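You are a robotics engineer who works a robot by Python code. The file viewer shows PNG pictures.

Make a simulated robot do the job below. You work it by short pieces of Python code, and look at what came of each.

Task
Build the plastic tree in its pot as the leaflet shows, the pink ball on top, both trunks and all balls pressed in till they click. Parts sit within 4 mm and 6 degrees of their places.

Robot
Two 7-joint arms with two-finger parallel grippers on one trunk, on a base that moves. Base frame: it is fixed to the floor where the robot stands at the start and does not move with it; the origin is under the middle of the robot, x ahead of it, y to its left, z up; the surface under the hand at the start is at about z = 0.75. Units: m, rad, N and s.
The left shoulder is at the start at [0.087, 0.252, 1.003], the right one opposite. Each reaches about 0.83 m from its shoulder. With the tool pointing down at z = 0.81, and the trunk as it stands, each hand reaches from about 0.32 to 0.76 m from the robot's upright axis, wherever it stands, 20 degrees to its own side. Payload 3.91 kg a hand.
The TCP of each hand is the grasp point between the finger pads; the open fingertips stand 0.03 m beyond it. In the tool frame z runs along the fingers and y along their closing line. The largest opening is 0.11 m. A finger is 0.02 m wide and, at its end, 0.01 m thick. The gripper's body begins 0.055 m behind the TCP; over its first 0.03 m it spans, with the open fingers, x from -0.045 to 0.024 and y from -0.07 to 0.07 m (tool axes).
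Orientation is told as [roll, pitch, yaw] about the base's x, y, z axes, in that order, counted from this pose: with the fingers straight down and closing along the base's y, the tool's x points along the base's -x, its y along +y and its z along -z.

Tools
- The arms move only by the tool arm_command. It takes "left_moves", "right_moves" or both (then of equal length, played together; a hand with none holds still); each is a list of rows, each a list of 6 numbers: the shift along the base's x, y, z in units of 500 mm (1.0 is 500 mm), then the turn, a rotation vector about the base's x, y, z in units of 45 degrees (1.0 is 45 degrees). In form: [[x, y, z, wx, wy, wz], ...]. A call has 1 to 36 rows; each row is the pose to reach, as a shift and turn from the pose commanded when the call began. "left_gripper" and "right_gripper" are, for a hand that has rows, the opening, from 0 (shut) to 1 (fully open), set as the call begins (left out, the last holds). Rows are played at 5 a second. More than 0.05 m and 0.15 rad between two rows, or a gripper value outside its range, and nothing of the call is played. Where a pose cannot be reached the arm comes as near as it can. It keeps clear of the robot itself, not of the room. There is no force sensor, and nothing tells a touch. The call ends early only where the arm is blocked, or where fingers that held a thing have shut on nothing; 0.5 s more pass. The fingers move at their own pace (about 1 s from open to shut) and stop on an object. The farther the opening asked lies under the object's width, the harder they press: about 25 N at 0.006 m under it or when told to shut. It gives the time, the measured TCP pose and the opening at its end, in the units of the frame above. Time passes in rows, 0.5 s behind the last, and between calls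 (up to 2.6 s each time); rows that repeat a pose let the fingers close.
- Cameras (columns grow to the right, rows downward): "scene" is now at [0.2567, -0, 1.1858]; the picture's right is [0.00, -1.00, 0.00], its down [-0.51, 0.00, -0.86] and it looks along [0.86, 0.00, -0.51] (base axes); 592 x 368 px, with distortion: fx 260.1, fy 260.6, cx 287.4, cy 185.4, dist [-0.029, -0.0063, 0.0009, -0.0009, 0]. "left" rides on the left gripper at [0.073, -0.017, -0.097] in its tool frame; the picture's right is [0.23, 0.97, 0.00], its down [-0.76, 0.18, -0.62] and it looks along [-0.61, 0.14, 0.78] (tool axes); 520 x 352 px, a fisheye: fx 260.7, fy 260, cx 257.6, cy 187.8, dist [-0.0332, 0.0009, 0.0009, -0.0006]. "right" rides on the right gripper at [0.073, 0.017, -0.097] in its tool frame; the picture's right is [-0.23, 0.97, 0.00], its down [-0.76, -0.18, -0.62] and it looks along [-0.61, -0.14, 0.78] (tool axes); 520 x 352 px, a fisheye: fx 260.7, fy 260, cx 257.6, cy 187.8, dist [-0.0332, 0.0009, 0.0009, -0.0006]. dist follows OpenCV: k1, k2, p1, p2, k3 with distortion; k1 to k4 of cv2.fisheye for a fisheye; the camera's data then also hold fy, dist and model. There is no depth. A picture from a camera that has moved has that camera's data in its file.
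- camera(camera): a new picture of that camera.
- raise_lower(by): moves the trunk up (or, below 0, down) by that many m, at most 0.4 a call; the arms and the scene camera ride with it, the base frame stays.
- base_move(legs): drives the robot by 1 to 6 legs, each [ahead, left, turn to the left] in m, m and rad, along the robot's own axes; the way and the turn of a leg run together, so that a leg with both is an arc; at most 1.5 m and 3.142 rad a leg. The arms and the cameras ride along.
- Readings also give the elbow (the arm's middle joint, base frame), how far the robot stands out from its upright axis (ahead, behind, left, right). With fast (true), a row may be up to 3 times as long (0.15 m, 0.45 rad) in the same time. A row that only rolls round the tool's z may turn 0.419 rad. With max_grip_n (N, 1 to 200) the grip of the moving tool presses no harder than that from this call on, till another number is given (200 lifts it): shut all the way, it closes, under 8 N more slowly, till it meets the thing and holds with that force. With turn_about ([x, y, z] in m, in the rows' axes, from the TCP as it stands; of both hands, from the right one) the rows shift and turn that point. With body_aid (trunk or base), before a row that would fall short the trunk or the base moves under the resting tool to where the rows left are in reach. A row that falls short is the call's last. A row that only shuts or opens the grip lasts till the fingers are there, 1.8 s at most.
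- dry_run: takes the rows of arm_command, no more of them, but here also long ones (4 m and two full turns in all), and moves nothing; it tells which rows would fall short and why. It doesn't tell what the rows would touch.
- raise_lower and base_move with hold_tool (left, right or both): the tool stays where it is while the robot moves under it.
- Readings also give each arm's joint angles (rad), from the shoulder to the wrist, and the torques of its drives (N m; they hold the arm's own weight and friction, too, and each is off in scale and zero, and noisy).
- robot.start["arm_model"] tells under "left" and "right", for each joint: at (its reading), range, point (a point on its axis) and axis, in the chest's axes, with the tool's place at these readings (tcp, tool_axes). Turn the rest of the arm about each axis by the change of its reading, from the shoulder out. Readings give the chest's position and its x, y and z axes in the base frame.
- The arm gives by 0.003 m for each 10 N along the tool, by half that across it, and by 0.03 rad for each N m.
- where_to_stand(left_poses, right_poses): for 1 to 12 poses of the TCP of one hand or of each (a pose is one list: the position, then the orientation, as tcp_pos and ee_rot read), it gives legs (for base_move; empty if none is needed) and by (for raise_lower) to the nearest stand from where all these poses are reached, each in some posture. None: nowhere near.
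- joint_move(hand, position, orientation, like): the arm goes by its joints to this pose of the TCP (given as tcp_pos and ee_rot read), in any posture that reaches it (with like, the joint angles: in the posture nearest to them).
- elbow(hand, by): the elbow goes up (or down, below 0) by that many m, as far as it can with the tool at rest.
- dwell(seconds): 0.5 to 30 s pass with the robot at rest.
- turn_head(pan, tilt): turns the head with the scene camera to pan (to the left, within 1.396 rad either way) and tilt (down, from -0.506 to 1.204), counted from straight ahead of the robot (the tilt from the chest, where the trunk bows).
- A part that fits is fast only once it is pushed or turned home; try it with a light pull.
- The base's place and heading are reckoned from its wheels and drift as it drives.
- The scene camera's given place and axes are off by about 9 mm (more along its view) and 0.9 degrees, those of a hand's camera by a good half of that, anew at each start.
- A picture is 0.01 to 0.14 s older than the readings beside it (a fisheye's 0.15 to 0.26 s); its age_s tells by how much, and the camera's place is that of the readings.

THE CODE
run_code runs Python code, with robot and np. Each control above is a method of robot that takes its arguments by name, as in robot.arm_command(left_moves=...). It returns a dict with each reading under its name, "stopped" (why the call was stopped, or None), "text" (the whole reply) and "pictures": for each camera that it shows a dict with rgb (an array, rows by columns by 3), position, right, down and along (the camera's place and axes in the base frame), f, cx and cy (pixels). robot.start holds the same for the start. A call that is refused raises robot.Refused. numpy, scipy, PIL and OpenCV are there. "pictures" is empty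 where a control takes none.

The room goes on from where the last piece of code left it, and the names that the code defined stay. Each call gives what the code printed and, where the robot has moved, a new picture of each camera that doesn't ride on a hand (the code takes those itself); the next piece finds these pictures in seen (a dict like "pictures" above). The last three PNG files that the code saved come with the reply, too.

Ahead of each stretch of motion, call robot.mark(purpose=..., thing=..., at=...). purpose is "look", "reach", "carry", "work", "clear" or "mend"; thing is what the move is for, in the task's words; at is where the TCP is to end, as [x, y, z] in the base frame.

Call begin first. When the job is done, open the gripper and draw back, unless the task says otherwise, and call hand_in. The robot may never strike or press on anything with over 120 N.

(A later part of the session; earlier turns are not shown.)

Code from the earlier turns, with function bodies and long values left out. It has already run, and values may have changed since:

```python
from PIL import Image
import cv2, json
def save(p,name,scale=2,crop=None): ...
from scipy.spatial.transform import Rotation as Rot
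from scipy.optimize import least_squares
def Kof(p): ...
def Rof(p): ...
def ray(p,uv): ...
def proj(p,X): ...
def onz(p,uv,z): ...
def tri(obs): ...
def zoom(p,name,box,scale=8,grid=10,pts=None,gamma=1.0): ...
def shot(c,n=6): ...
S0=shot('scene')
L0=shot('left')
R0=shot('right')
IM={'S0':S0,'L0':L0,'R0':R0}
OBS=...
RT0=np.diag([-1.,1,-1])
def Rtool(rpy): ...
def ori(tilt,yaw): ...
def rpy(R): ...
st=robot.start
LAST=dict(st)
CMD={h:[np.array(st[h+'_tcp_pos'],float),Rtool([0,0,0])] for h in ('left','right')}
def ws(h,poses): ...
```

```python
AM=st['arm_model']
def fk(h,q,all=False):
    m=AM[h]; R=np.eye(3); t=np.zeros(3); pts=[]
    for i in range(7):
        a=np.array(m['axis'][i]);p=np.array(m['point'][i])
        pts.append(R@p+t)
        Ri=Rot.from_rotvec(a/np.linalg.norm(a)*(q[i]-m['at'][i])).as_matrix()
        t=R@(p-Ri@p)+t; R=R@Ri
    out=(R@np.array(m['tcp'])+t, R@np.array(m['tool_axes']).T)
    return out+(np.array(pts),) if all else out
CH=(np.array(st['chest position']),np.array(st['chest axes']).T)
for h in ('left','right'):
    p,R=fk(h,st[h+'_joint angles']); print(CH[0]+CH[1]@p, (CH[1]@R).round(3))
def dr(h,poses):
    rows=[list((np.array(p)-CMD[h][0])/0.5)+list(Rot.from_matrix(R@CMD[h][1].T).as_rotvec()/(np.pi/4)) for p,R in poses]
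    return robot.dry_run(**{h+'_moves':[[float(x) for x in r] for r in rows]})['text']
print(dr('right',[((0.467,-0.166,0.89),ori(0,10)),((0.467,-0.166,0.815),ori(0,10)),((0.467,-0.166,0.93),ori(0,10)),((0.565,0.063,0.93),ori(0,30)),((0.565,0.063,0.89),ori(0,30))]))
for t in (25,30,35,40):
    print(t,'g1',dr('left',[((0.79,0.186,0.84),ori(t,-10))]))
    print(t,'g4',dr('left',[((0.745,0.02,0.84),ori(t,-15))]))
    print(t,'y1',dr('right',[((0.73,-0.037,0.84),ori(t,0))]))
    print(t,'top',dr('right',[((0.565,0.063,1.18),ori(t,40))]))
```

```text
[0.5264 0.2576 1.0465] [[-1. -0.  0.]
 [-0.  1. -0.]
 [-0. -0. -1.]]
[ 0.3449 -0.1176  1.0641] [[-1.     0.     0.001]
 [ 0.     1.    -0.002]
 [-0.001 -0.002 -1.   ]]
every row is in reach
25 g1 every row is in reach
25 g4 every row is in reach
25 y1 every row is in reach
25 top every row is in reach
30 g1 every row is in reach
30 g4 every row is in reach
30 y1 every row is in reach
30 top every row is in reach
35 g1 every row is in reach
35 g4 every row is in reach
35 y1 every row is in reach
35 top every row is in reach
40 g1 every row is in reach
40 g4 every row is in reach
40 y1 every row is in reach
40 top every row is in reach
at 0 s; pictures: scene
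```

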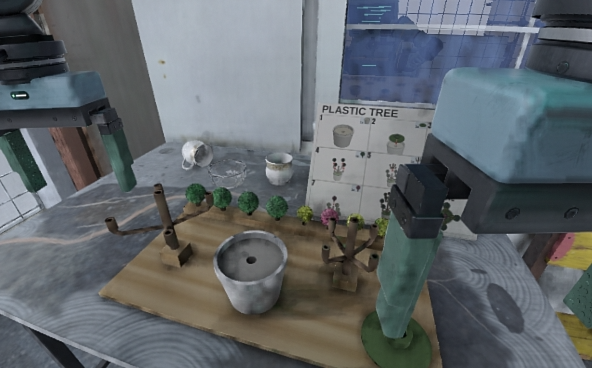

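```python
from scipy.sparse import lil_matrix
OBS['g3']=[('S0',(247.7,201.8)),('L0',(138.5,197.5))]
OBS['g2']=[('S0',(221.2,197.2)),('L0',(175,212))]
del OBS['g4']
for k in IM: IM[k]['cam']={'S':'scene','L':'left','R':'right'}[k[0]]
SIG={'g2':1.0,'g3':0.8,'Ld':0.8,'bcorner':1.0,'Utop':1.0,'disc':1.5,'blk1':0.8,'blk2':0.8,'y3':0.8}
MOUNT={c:np.zeros(6) for c in ('scene','left','right')}
DIM={}
def corr(p,m=None,d=None):
    if m is None: m=MOUNT[p['cam']]
    if d is not None: m=m+d
    R=Rof(p); q=dict(p)
    q['position']=p['position']+R@m[:3]
    R2=R@Rot.from_rotvec(m[3:]).as_matrix()
    q['right'],q['down'],q['along']=R2.T
    return q
PT={}
def BA(verbose=True,sp=0.0005,sr=0.0012):
    cams=['scene','left','right']; names=[k for k in OBS if len(OBS[k])>1]
    ims=sorted({i for k in names for i,_ in OBS[k]})
    x0=np.r_[np.concatenate([MOUNT[c] for c in cams]),np.zeros(6*len(ims)),np.concatenate([tri([(corr(IM[i]),uv) for i,uv in OBS[k]])[0] for k in names])]
    by={i:[(j,uv,SIG.get(k,0.4)) for j,k in enumerate(names) for ii,uv in OBS[k] if ii==i] for i in ims}
    pri=np.r_[[.005,.005,.009],[.009]*3,[.003,.003,.005],[.005]*3,[.003,.003,.005],[.005]*3]
    pri=np.r_[pri,np.concatenate([np.array([sp]*3+[sr]*3)*(0.3 if i[0]=='S' else 1) for i in ims])]
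    n0=len(pri)
    def f(x):
        X=x[n0:].reshape(-1,3); r=[x[:n0]/pri]
        for n,i in enumerate(ims):
            c=cams.index(IM[i]['cam'])
            q=corr(IM[i],x[6*c:6*c+6],x[18+6*n:24+6*n])
            e=(proj(q,X[[b[0] for b in by[i]]])-np.array([b[1] for b in by[i]]))/np.array([b[2] for b in by[i]])[:,None]
            r.append(e.ravel())
        return np.concatenate(r)
    s=least_squares(f,x0,x_scale=0.001,loss='soft_l1',f_scale=2.0)
    x=s.x; C=np.linalg.inv(s.jac.T@s.jac); sd=np.sqrt(np.diag(C))
    for c in range(3): MOUNT[cams[c]]=x[6*c:6*c+6]; print(cams[c],x[6*c:6*c+6],'+-',sd[6*c:6*c+6])
    for n,i in enumerate(ims): DIM[i]=x[18+6*n:24+6*n]
    for j,k in enumerate(names):
        PT[k]=x[n0+3*j:n0+3*j+3]
        if verbose is True or (verbose and k in verbose): print(k,PT[k],'+-',(sd[n0+3*j:n0+3*j+3]*1000).round(1),' '.join('%s(%.1f,%.1f)'%(i,*(proj(corr(IM[i],d=DIM[i]),PT[k])[0]-uv)) for i,uv in OBS[k]))
    print('cost',s.cost,len(s.fun)-len(x))
def C(i): return corr(IM[i],d=DIM.get(i))
BA()
zb=PT['blk1'][2]
e=onz(C('R0'),[(215.7,140),(277,141),(246,113),(246,167.3)],zb+0.003);print(e,e.mean(0))
```

```text
scene [ 0.0022  0.0042 -0.0006 -0.014   0.0009  0.0046] +- [0.0033 0.0032 0.0038 0.0061 0.0059 0.0041]
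left [ 0.0003  0.0007 -0.0021 -0.0026  0.0009 -0.0004] +- [0.0028 0.0025 0.0041 0.0048 0.0046 0.0039]
right [ 0.0006  0.0006  0.0007 -0.001  -0.0023 -0.0013] +- [0.0028 0.0024 0.0039 0.0046 0.0048 0.0042]
pot [0.5652 0.0602 0.8485] +- [4.4 2.5 5.6] S0(-0.1,0.1) L0(-0.1,0.1)
Ltop [0.6541 0.2354 0.9281] +- [5.4 3.3 5. ] S0(-0.1,0.1) L0(-0.1,0.1)
La [0.5758 0.1931 0.9006] +- [4.4 2.9 5. ] S0(-0.1,0.1) L0(-0.1,0.1)
Lb [0.6112 0.3129 0.8984] +- [5.1 4.1 5.6] S0(0.2,-0.2) L0(0.1,-0.1)
Lc [0.6938 0.1577 0.9003] +- [5.8 2.8 5.2] S0(0.0,-0.0) L0(0.0,-0.0)
Ld [0.7299 0.2773 0.8981] +- [7.6 4.1 6.4] S0(0.0,-0.1) L0(0.0,-0.1)
bcorner [0.5648 0.3593 0.7594] +- [5.  5.4 8. ] S0(-0.5,-0.2) L0(-0.0,-0.1) R0(-0.8,0.2)
blk1 [0.6261 0.2204 0.7631] +- [5.6 3.5 7.7] S0(0.0,-0.1) L0(0.0,-0.0)
blk2 [0.6287 0.2196 0.7912] +- [5.6 3.5 7.2] S0(-0.0,0.0) L0(-0.0,0.0)
Ua [ 0.5655 -0.0637  0.8776] +- [4.6 2.9 5.4] S0(0.1,-0.1) L0(-0.0,0.1) R0(0.1,-0.2)
Ub [ 0.5433 -0.1381  0.878 ] +- [4.6 3.6 5.6] S0(0.1,0.1) L0(0.2,-0.2) R0(0.0,0.3)
Uc [ 0.6407 -0.0868  0.8751] +- [5.5 3.3 5.6] S0(-0.0,0.1) L0(-0.0,0.0)
Utop [ 0.593  -0.1129  0.9115] +- [5.4 3.9 5.6] S0(0.1,-0.2) L0(0.1,-0.1)
y1 [ 0.7386 -0.0422  0.8135] +- [7.  3.3 6.7] S0(-0.0,0.0) L0(-0.0,0.0)
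pink [ 0.724  -0.0977  0.814 ] +- [6.9 3.8 6.8] S0(-0.0,0.1) L0(-0.1,0.1)
y2 [ 0.7074 -0.1533  0.8133] +- [6.8 4.4 6.9] S0(-0.0,0.0) L0(-0.0,0.0)
y3 [ 0.6913 -0.2103  0.8125] +- [7.4 5.8 7.6] S0(0.0,-0.1) L0(0.0,-0.1)
g3 [0.7804 0.0949 0.818 ] +- [8.2 3.2 7.3] S0(0.0,-0.1) L0(0.0,-0.0)
disc [ 0.463  -0.1669  0.8056] +- [ 8.7  6.1 15.7] S0(-0.1,-1.5) R0(-0.4,-1.9)
g2 [0.8005 0.165  0.8171] +- [9.5 3.5 8.2] S0(-0.2,0.4) L0(-0.2,0.3)
cost 5.402885388846569 26
[[ 0.4592 -0.2198  0.7661]
 [ 0.4857 -0.1177  0.7661]
 [ 0.4231 -0.1564  0.7661]
 [ 0.5269 -0.1832  0.7661]] [ 0.4737 -0.1693  0.7661]
at 0 s; pictures: none, as the robot has not moved
```

```python
from scipy.spatial.transform import Slerp
from scipy.ndimage import gaussian_filter1d
LOG=[]
def plan(h,wps,v=0.2,w=0.6,blend=0.02,acc=0.5,n=None):
    """smooth rows through waypoints [(pos,R)], corners rounded, eased at both ends"""
    Ps=[CMD[h][0]]+[np.array(p,float) for p,_ in wps]; Rs=[CMD[h][1]]
    for _,R in wps: Rs.append(Rs[-1] if R is None else R)
    seg=[max(np.linalg.norm(Ps[i+1]-Ps[i]),np.linalg.norm(Rot.from_matrix(Rs[i+1]@Rs[i].T).as_rotvec())*v/w,1e-5) for i in range(len(wps))]
    s=np.r_[0,np.cumsum(seg)]; L=s[-1]; N=600; ss=np.linspace(0,L,N)
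    X=np.stack([np.interp(ss,s,np.array(Ps)[:,k]) for k in range(3)],1)
    W=(Slerp(s,Rot.from_matrix(np.array(Rs)))(ss)*Rot.from_matrix(Rs[0]).inv()).as_rotvec()
    Y=np.c_[X-Ps[0],W]
    if len(wps)>1 and blend>0:
        Z=np.r_[2*Y[0]-Y[:0:-1],Y,2*Y[-1]-Y[-2::-1]]
        Y=gaussian_filter1d(Z,blend/2/L*N,axis=0,mode='nearest')[N-1:2*N-1]
    ta=min(v/acc,np.sqrt(L/acc)); vm=acc*ta; T=L/vm+ta
    if n is None: n=max(1,int(np.ceil(T/0.2)))
    t=np.arange(1,n+1)/n*T
    d=np.where(t<ta,.5*acc*t**2,np.where(t>T-ta,L-.5*acc*(T-t)**2,.5*acc*ta**2+vm*(t-ta)))
    return np.stack([np.interp(d,ss,Y[:,k]) for k in range(6)],1)
def torows(Y): return [[float(x) for x in np.r_[y[:3]/0.5,y[3:]/(np.pi/4)]] for y in Y]
def play(quiet=False,**kw):
    """left=Y,right=Y,left_w=,right_w= (m)"""
    global LAST
    a={}
    hs=[h for h in ('left','right') if kw.get(h) is not None]
    n=max(len(kw[h]) for h in hs)
    for h in hs:
        Y=np.array(kw[h]); Y=np.r_[Y,np.repeat(Y[-1:],n-len(Y),0)]
        a[h+'_moves']=torows(Y)
    d=robot.dry_run(**a)['text']
    if 'every row is in reach' not in d and not kw.get('force'):
        raise RuntimeError(d)
    for h in hs:
        if kw.get(h+'_w') is not None: a[h+'_gripper']=float(np.clip(kw[h+'_w']/0.11,0,1))
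    if 'max_grip_n' in kw: a['max_grip_n']=kw['max_grip_n']
    r=robot.arm_command(**a); LAST={k:v for k,v in r.items() if k!='pictures'}
    for h in hs:
        y=np.array(kw[h])[-1]
        CMD[h]=[CMD[h][0]+y[:3],Rot.from_rotvec(y[3:]).as_matrix()@CMD[h][1]]
        if not quiet: print(h,'t',r['time'],'cmd',CMD[h][0],'err mm',((r[h+'_tcp_pos']-CMD[h][0])*1000).round(1),'rot err',Rot.from_matrix(Rtool(r[h+'_ee_rot'])@CMD[h][1].T).as_rotvec().round(3),'w',r[h+'_width'],'q',np.array(r[h+'_joint angles']).round(2))
    LOG.append((LAST,{h:[c.copy() for c in CMD[h]] for h in CMD}))
    if r['stopped']:
        print(r['text']); raise RuntimeError('STOPPED '+str(r['stopped']))
    return r
def go(h,wps,width=None,quiet=False,**k): return play(quiet=quiet,**{h:plan(h,wps,**k),h+'_w':width})
def grip(h,width,**k): return play(**{h:np.zeros((1,6)),h+'_w':width},**k)
def snap(name,n=4):
    c={'S':'scene','L':'left','R':'right'}[name[0]]
    robot.camera(camera=c)
    p=shot(c,n); p['cam']=c; p['read']=dict(LAST); p['cmd']={h:[x.copy() for x in CMD[h]] for h in CMD}; IM[name]=p; return p
def mark(purpose,thing,at): robot.mark(purpose=purpose,thing=thing,at=[float(x) for x in at])
Rd=ori(20,10)
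gd=np.array([0.476,-0.170,0.780])-0.022*Rd[:,2]
mark('reach','grass disc',gd)
r=go('right',[(gd-0.075*Rd[:,2],Rd)],width=0.066)
print(r['text'])
snap('S1');snap('R1');snap('L1')
zoom(IM['S1'],'a.png',(300,95,500,250),7,grid=0)
save(IM['R1'],'b.png',2.5)
for i in ('S1','R1','L1'): print({k:v for k,v in IM[i].items() if k in('position','along','right','age_s')})
```

```text
right t 2.0 cmd [ 0.4433 -0.1758  0.8712] err mm [-0.2 -1.8 -2. ] rot err [-0.003  0.004 -0.003] w 0.0663 q [ 2.21  0.88 -1.42  2.35 -1.78  1.59 -1.85]
time: 2.0
left_tcp_pos: [0.527, 0.2568, 1.0458]
left_ee_rot: [0.0, 0.0, 0.0]
left_width: 0.1102
left_joint angles: [2.532, 0.742, -1.354, 1.557, 1.841, -2.011, 0.904]
left_joint torques: [16.35, -1.6, 7.0, -1.2, 0.13, -0.03, 0.03]
left_elbow: [0.3359, 0.4568, 1.0967]
right_tcp_pos: [0.4431, -0.1776, 0.8692]
right_ee_rot: [-0.003, -0.345, 0.173]
right_width: 0.0663
right_joint angles: [2.211, 0.878, -1.424, 2.353, -1.782, 1.587, -1.852]
right_joint torques: [11.65, 1.32, 7.51, -0.2, -0.02, -0.15, 0.02]
right_elbow: [0.3222, -0.4907, 1.0142]
right joints allow a turn about the tool's z of: [4.887, -1.047]
trunk travel left (down, up): [-0.262, 0.252]
robot x, y, heading: [0.0025, -0.0016, 0.001]
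stands out: [0.58, 0.32, 0.529, 0.557]
chest position: [0.0699, 0.0002, 1.0147]
chest axes: [[0.8132, 0.0, -0.582], [0.0, 1.0, 0.0], [0.582, 0.0, 0.8132]]
head pan, tilt: [0.0, 0.531]
{'position': array([0.2569, 0.0001, 1.1852]), 'right': array([ 0., -1.,  0.]), 'along': array([ 0.8629,  0.    , -0.5054]), 'age_s': 0.049}
{'position': array([ 0.3384, -0.1778,  0.9363]), 'right': array([0.0449, 0.9963, 0.0727]), 'along': array([ 0.8487,  0.0003, -0.5288]), 'age_s': 0.178}
{'position': array([0.4557, 0.2393, 1.1425]), 'right': array([-0.2264,  0.9741, -0.0012]), 'along': array([ 0.6072,  0.1402, -0.782 ]), 'age_s': 0.232}
at 2 s; pictures: scene, a.png, b.png
```

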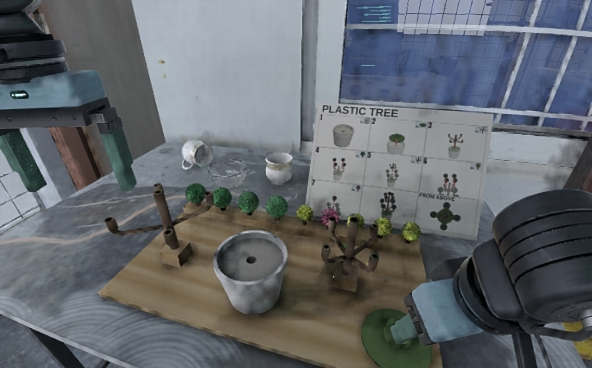

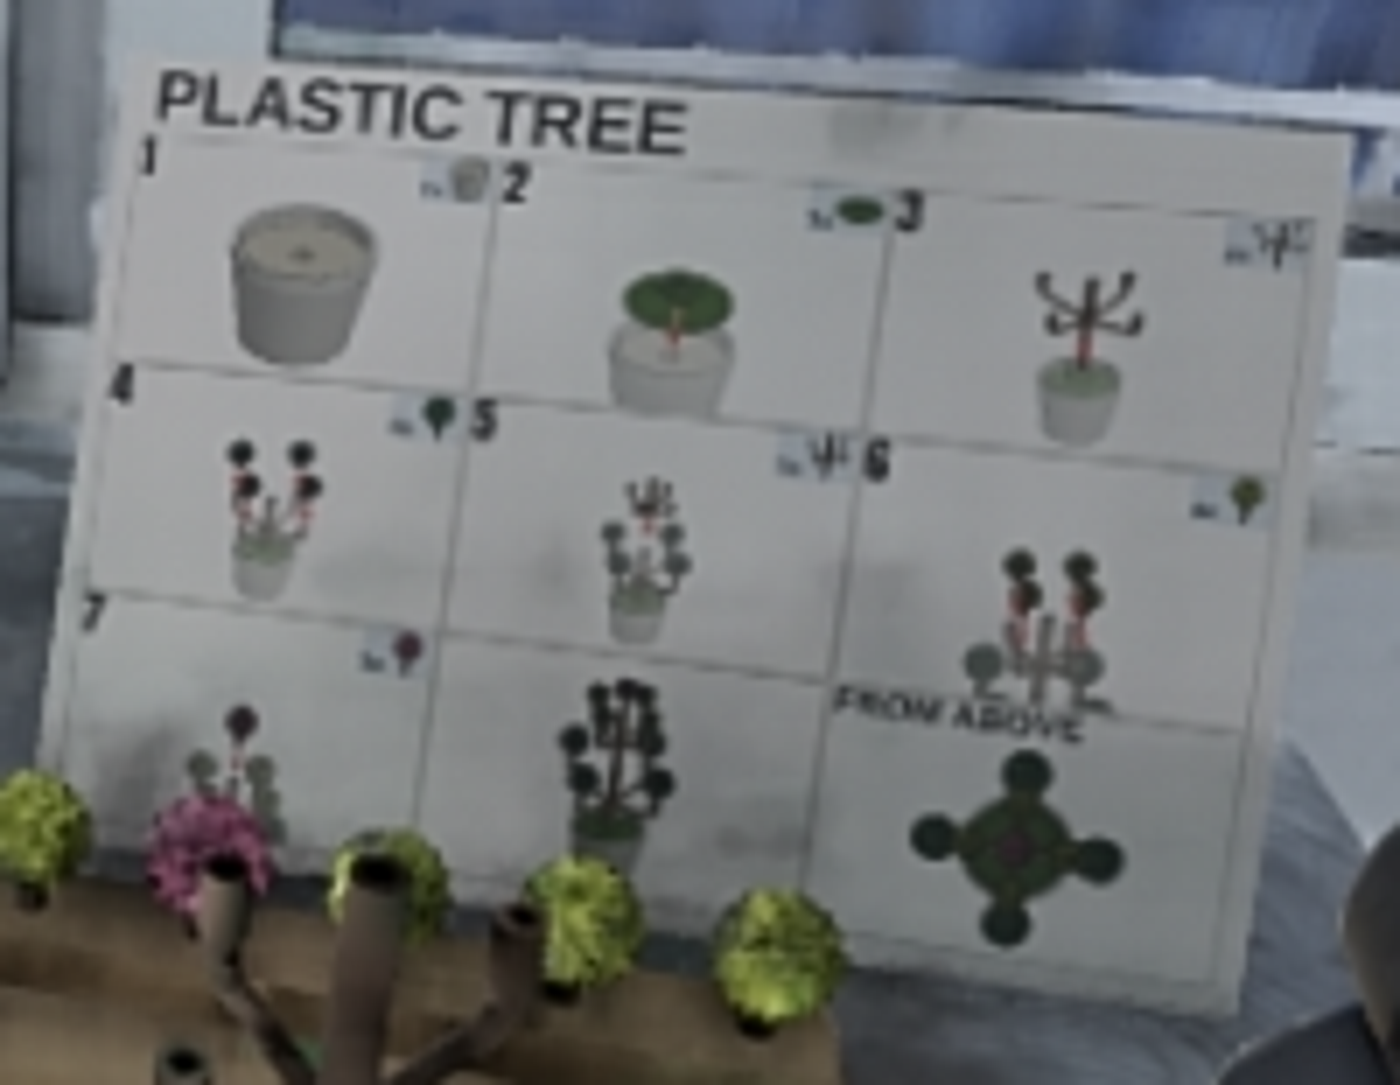

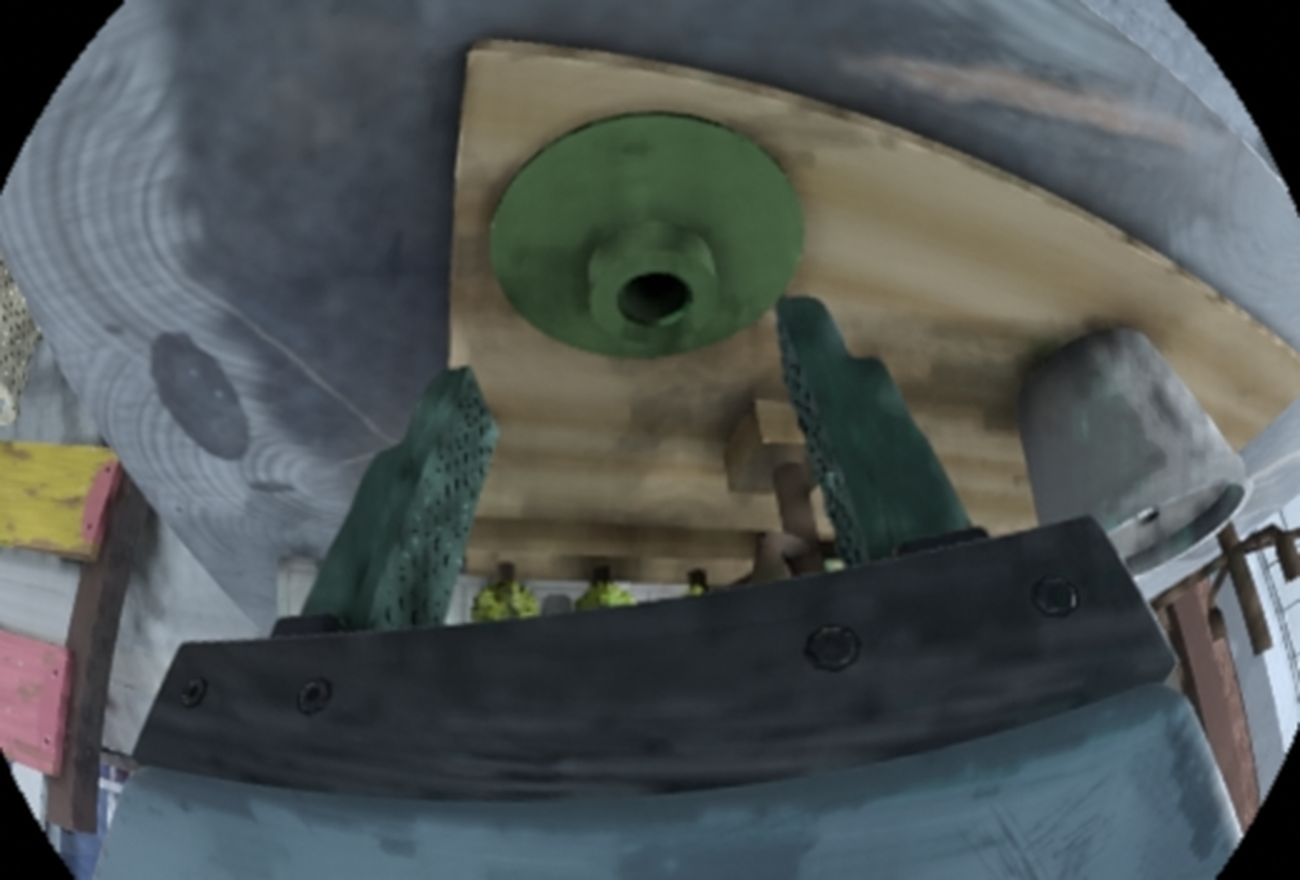

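```python
def enh(p,name,box,scale=20,lo=None,hi=None):
    x0,y0,x1,y1=box
    a=p['rgb'][y0:y1,x0:x1].astype(np.float32)
    lo=np.percentile(a,0.5) if lo is None else lo; hi=np.percentile(a,99.5) if hi is None else hi
    a=cv2.resize(a,None,fx=scale,fy=scale,interpolation=cv2.INTER_CUBIC)
    Image.fromarray(np.clip((a-lo)/(hi-lo)*255,0,255).astype(np.uint8)).save(name)
Sx=shot('scene',12)
enh(Sx,'a.png',(370,168,470,240),14,lo=10,hi=85)
zoom(IM['R1'],'b.png',(170,10,340,180),7,gamma=0.75)
zoom(IM['S1'],'c.png',(290,200,450,368),7,gamma=0.75)
```

```text
at 2 s; pictures: a.png, b.png, c.png
```

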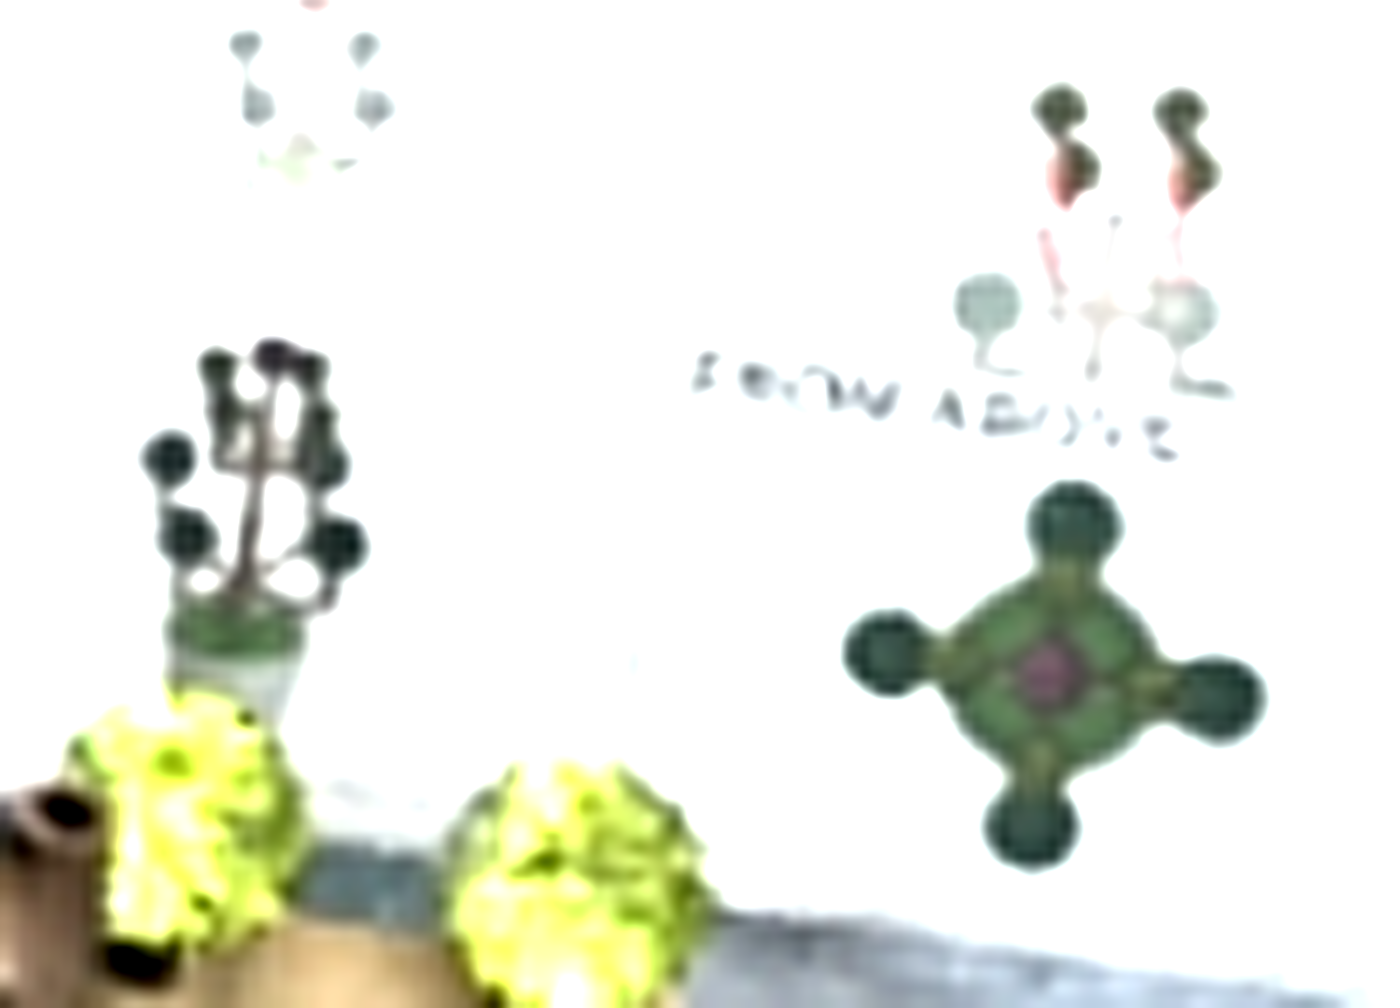

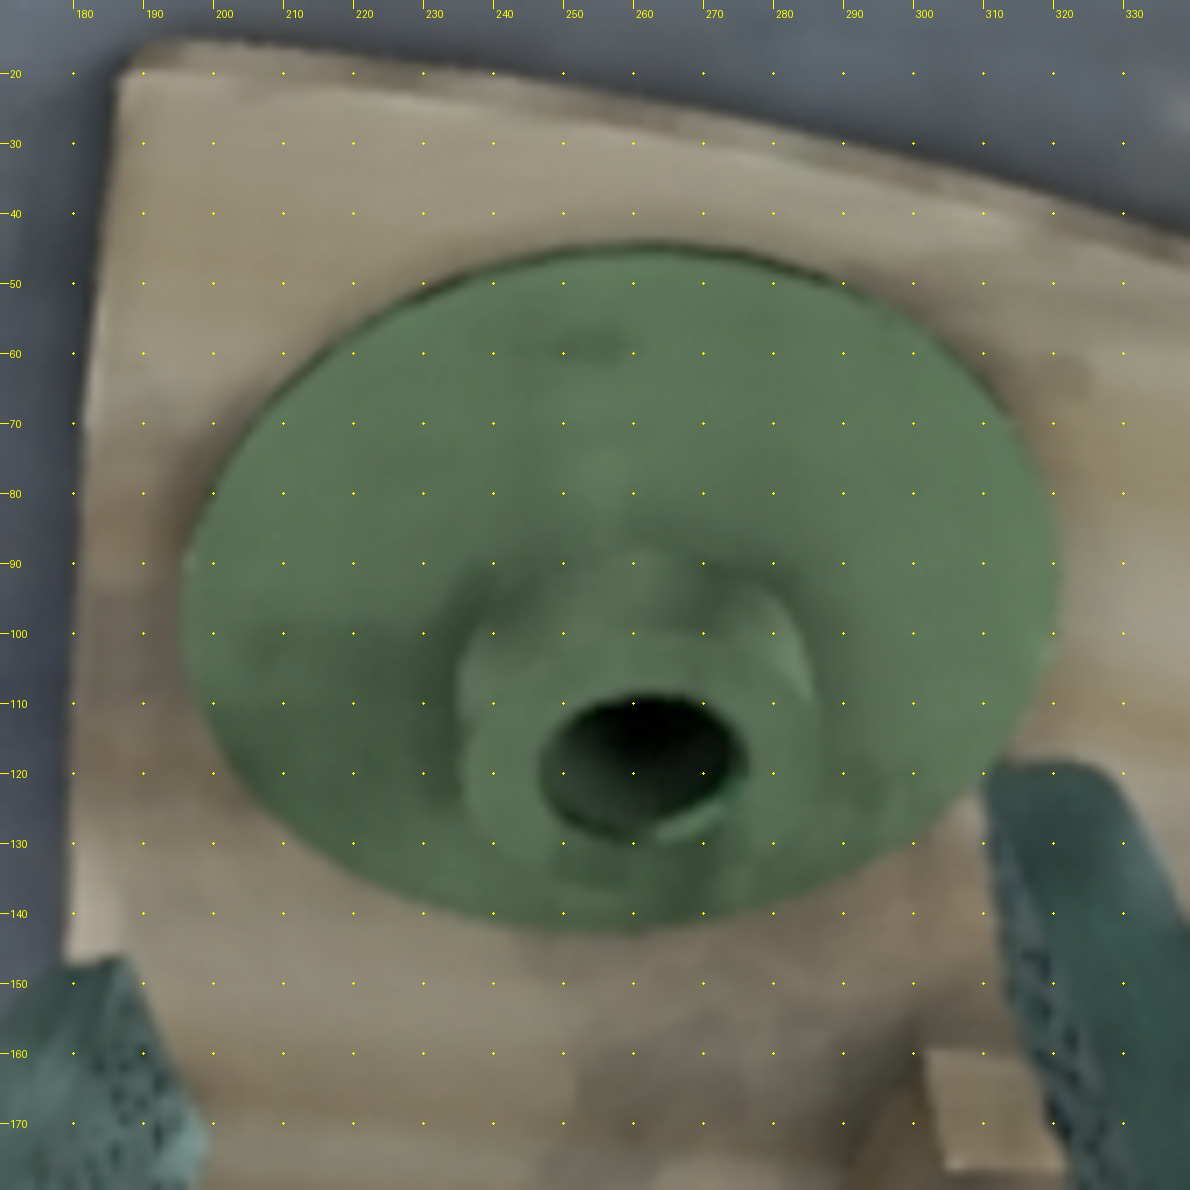

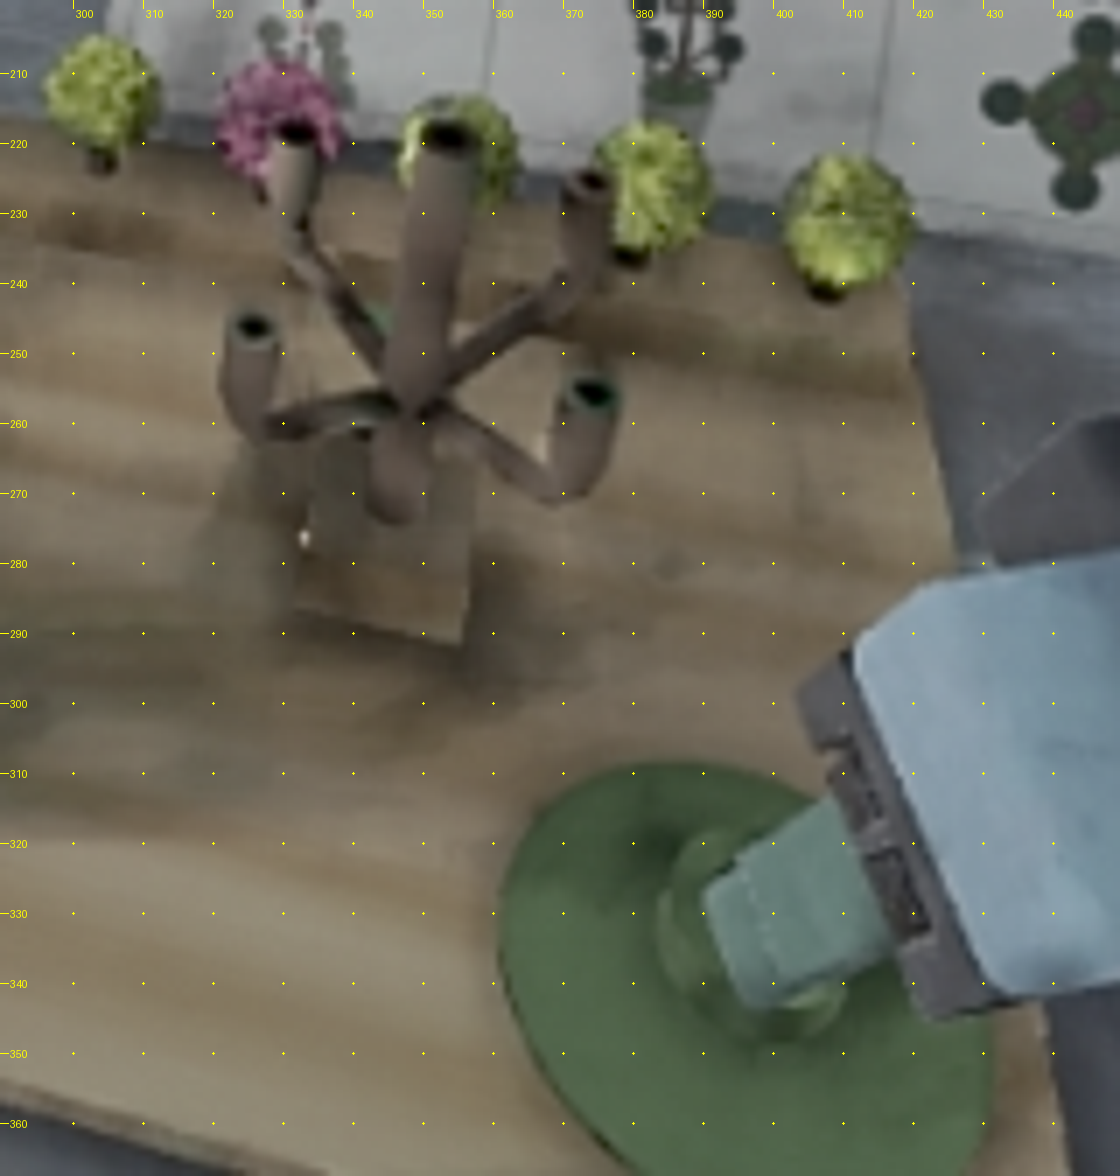

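```python
from scipy.ndimage import map_coordinates
def samp(a,uv): return map_coordinates(a,[uv[:,1],uv[:,0]],order=1,mode='nearest')
def greenness(p):
    a=p['rgb'].astype(float); return (a[...,1]-a[...,0])
def gray(p): return p['rgb'].astype(float).mean(2)
def circle_edges(p,a,c,r,angs,span,sign):
    """edge points of a level circle; sign=+1: a rises outward"""
    out=[]
    rr=np.linspace(r-span,r+span,81)
    for t in np.radians(angs):
        d=np.array([np.cos(t),np.sin(t),0]); uv=proj(p,c+rr[:,None]*d)
        if uv.min()<1 or uv[:,0].max()>a.shape[1]-2 or uv[:,1].max()>a.shape[0]-2: continue
        npx=np.linalg.norm(uv[-1]-uv[0])
        g=gaussian_filter1d(samp(a,uv),0.6*80/npx,order=1,mode='nearest')*80/npx
        g=np.abs(g) if sign==0 else g*sign
        i=np.argmax(g)
        if 2<i<78: out.append(np.r_[uv[i],g[i]])
    return np.array(out)
def fit_circle(p,uv,z,r=None):
    X=onz(p,uv[:,:2],z)[:,:2]
    f=lambda x:(np.linalg.norm(X-x[:2],axis=1)-(x[2] if r is None else r))*1000
    s=least_squares(f,np.r_[X.mean(0),0.02],loss='cauchy',f_scale=0.4,x_scale=0.001)
    s=least_squares(f,least_squares(f,np.r_[X.mean(0),0.02],loss='soft_l1',x_scale=0.001).x,loss='cauchy',f_scale=0.4,x_scale=0.001)
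    return np.r_[s.x[:2],z],s.x[2],np.median(np.abs(s.fun))
OBS['discC']=[]
for i,angs in (('R0',np.arange(0,360,5)),('R1',np.arange(0,360,5)),('S1',np.r_[np.arange(-20,130,5),np.arange(240,256,2)])):
    p=C(i); e=circle_edges(p,greenness(p),np.array([0.476,-0.170,0.765]),0.053,angs,0.008,-1)
    c,r_,m=fit_circle(p,e,0.765); print(i,c,r_,m,len(e)); OBS['discC'].append((i,proj(p,c)[0]))
SIG['discC']=0.3
OBS['disc']=[('R0',(245.3,148.6)),('R1',(261.3,119.9))]; SIG['disc']=0.4
OBS['bc2']=[('R0',(207.3,105.6)),('R1',(186.3,20.3))]; SIG['bc2']=0.6
OBS['ublk']=[('R1',(301.8,159.6)),('S1',(355.3,291.7)),('R0',(280.3,178))]; SIG['ublk']=0.6
OBS['y4hole']=[('S1',(407.6,241.0)),('R0',(227.8,233.6))]; SIG['y4hole']=0.5
for k,uv in {'Ua':(325.7,246.3),'Ub':(374.1,255.7),'Uc':(331.9,218.3),'Utop':(353.3,218.8)}.items(): OBS[k].append(('S1',uv))
BA()
def toolpose(p):
    """tool pose implied by a hand camera's given pose"""
    s=1 if p['cam']=='right' else -1
    return s
for i in ('R0','R1','L0'):
    p=IM[i]; h=p['cam']; rd=p.get('read',st); R=Rtool(rd[h+'_ee_rot'])
    print(i,R.T@(p['position']-rd[h+'_tcp_pos']),(R.T@Rof(p)).T.ravel())
    pf,Rf=fk(h,rd[h+'_joint angles']); print('  fk',np.array(rd['chest position'])+np.array(rd['chest axes']).T@pf, rd[h+'_tcp_pos'])
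R=Rtool(LAST['right_ee_rot']);T=np.array(LAST['right_tcp_pos']);w=LAST['right_width']
tips=[T+R@np.array([x,s*w/2,z]) for s in(-1,1) for x in(-.01,0,.01) for z in (0.03,0.0)]
zoom(IM['R1'],'a.png',(150,100,380,260),6,pts=proj(C('R1'),tips),gamma=0.7)
zoom(IM['S1'],'b.png',(370,290,450,368),10,pts=proj(C('S1'),tips),gamma=0.7)
```

```text
R0 [ 0.4763 -0.1697  0.765 ] 0.05291178704538153 0.2295630777420371 72
R1 [ 0.4779 -0.1702  0.765 ] 0.05306919721744379 0.21449750258069333 72
S1 [ 0.4743 -0.1721  0.765 ] 0.05353290586786769 0.1678863615418788 38
scene [ 0.0031  0.0046 -0.0002 -0.0107 -0.0012  0.0045] +- [0.0031 0.0028 0.0035 0.0054 0.0054 0.004 ]
left [ 0.0008  0.0018 -0.0014 -0.0049  0.0021 -0.0018] +- [0.0027 0.0025 0.0033 0.0049 0.0044 0.0038]
right [ 0.0009  0.001  -0.0026 -0.002  -0.0057 -0.0018] +- [0.0027 0.0024 0.0033 0.0037 0.004  0.004 ]
pot [0.568  0.0605 0.8473] +- [3.5 2.5 3.8] S0(-0.1,0.1) L0(-0.1,0.1)
Ltop [0.6566 0.2368 0.9278] +- [4.3 3.  3.8] S0(-0.1,0.1) L0(-0.1,0.1)
La [0.5782 0.1941 0.8998] +- [3.5 2.7 3.6] S0(-0.1,0.1) L0(-0.0,0.0)
Lb [0.6134 0.3145 0.898 ] +- [4.2 3.8 4.5] S0(0.2,-0.2) L0(0.1,-0.1)
Lc [0.6968 0.1588 0.8998] +- [4.5 2.8 3.8] S0(0.0,-0.0) L0(0.0,-0.0)
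Ld [0.7327 0.2789 0.898 ] +- [6.5 3.8 5.2] S0(0.0,-0.1) L0(0.0,-0.0)
bcorner [0.5671 0.3613 0.7579] +- [4.3 4.7 6.2] S0(-0.5,-0.1) L0(0.0,-0.2) R0(-0.9,0.5)
blk1 [0.6289 0.2217 0.7619] +- [4.7 3.3 6.1] S0(0.0,-0.1) L0(0.0,-0.0)
blk2 [0.6315 0.2209 0.7902] +- [4.6 3.2 5.7] S0(-0.0,0.0) L0(-0.0,0.0)
Ua [ 0.5685 -0.0643  0.8762] +- [3.6 2.6 3.4] S0(0.2,-0.1) L0(-0.1,0.0) R0(-0.1,-0.1) S1(-0.4,-0.0)
Ub [ 0.5465 -0.139   0.8763] +- [3.7 3.  3.6] S0(0.1,0.0) L0(0.3,-0.1) R0(0.3,0.4) S1(0.3,0.1)
Uc [ 0.6439 -0.0867  0.8744] +- [4.3 2.9 3.7] S0(-0.2,-0.0) L0(-0.0,0.1) S1(0.2,0.1)
Utop [ 0.5958 -0.1126  0.911 ] +- [4.4 3.3 3.8] S0(-0.4,-0.3) L0(0.1,-0.1) S1(0.4,0.1)
y1 [ 0.7425 -0.042   0.8125] +- [5.4 3.1 4.6] S0(-0.0,0.0) L0(-0.0,0.0)
pink [ 0.728  -0.0978  0.8129] +- [5.3 3.4 4.6] S0(-0.0,0.1) L0(-0.1,0.1)
y2 [ 0.7114 -0.1537  0.8121] +- [5.4 3.8 4.7] S0(-0.0,0.0) L0(-0.0,0.0)
y3 [ 0.6953 -0.2111  0.8112] +- [6.1 5.  5.6] S0(0.0,-0.1) L0(0.0,-0.0)
g3 [0.7841 0.0959 0.8173] +- [6.7 3.1 5.7] S0(0.0,-0.0) L0(0.0,-0.0)
disc [ 0.4735 -0.171   0.7933] +- [3.4 2.7 3.5] R0(-0.0,0.0) R1(0.0,-0.0)
g2 [0.8041 0.1664 0.8166] +- [8.2 3.4 6.8] S0(-0.2,0.4) L0(-0.2,0.3)
discC [ 0.4745 -0.1708  0.7683] +- [3.2 2.7 3.6] R0(-0.1,-0.1) R1(0.0,0.0) S1(-0.0,-0.1)
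bc2 [ 0.3931 -0.2144  0.7722] +- [ 7.3  5.7 20.6] R0(-0.0,0.7) R1(0.0,-0.3)
ublk [ 0.5645 -0.1274  0.7655] +- [3.4 2.8 3.2] R1(-0.2,0.2) S1(-0.2,-0.3) R0(0.1,-0.8)
y4hole [ 0.6781 -0.2665  0.7834] +- [10.3  6.   9.8] S1(0.0,-0.0) R0(-0.0,-0.0)
cost 9.386629872270097 42
R0 [ 0.0751  0.0154 -0.0977] [-0.2284  0.9736 -0.0002 -0.7625 -0.1791 -0.6217 -0.6053 -0.1419  0.7833]
  fk [ 0.3449 -0.1176  1.0641] [0.3459, -0.1166, 1.0636]
R1 [ 0.0744  0.0175 -0.0981] [-0.2276  0.9738  0.0017 -0.7606 -0.1767 -0.6247 -0.608  -0.1434  0.7809]
  fk [ 0.4415 -0.1774  0.8692] [0.4431, -0.1776, 0.8692]
L0 [ 0.0713 -0.0175 -0.0968] [ 0.2264  0.974   0.0009 -0.7616  0.1776 -0.6232 -0.6072  0.1404  0.7821]
  fk [0.5264 0.2576 1.0465] [0.527, 0.2567, 1.0457]
at 2 s; pictures: a.png, b.png
```

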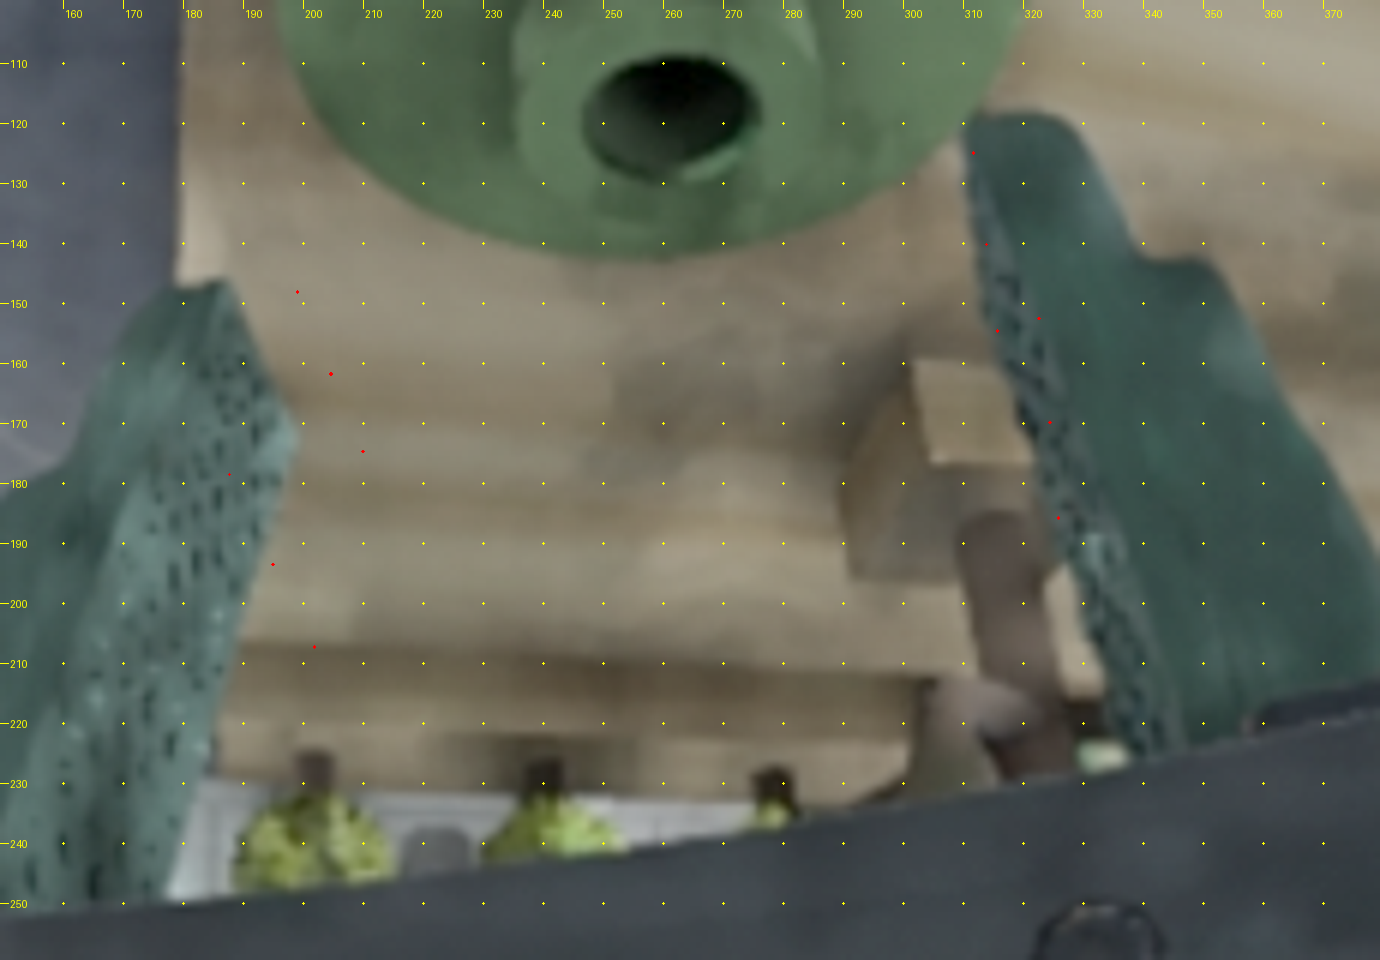

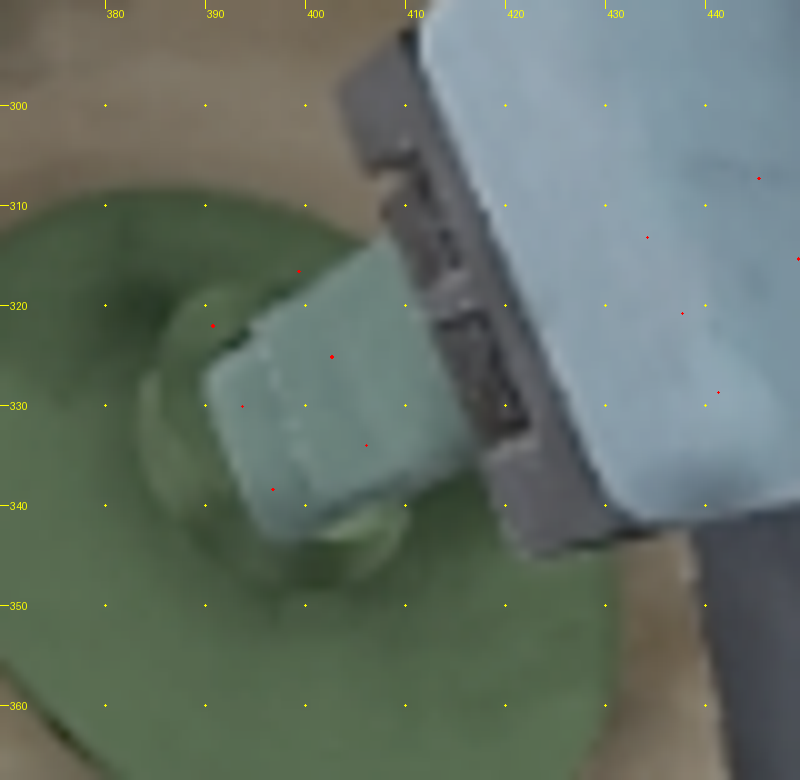

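```python
def multi(name,items,cols=None):
    ims=[]
    for it in items:
        zoom(it[0],'/tmp/_t.bmp',*it[1:3],**(it[3] if len(it)>3 else {})); ims.append(Image.open('/tmp/_t.bmp').copy())
    cols=cols or len(ims); W=max(i.width for i in ims)+4; H=max(i.height for i in ims)+4
    o=Image.new('RGB',(W*cols,H*((len(ims)+cols-1)//cols)))
    for n,i in enumerate(ims): o.paste(i,(n%cols*W,n//cols*H))
    o.save(name)
g={'gamma':0.75}
multi('a.png',[(R0,(130,145,180,195),10,g),(R0,(335,103,385,153),10,g),(IM['R1'],(165,135,215,185),10,g),(IM['R1'],(295,110,345,160),10,g),(L0,(130,100,180,150),10,g),(L0,(325,142,375,192),10,g)],2)
```

```text
at 2 s; pictures: a.png
```

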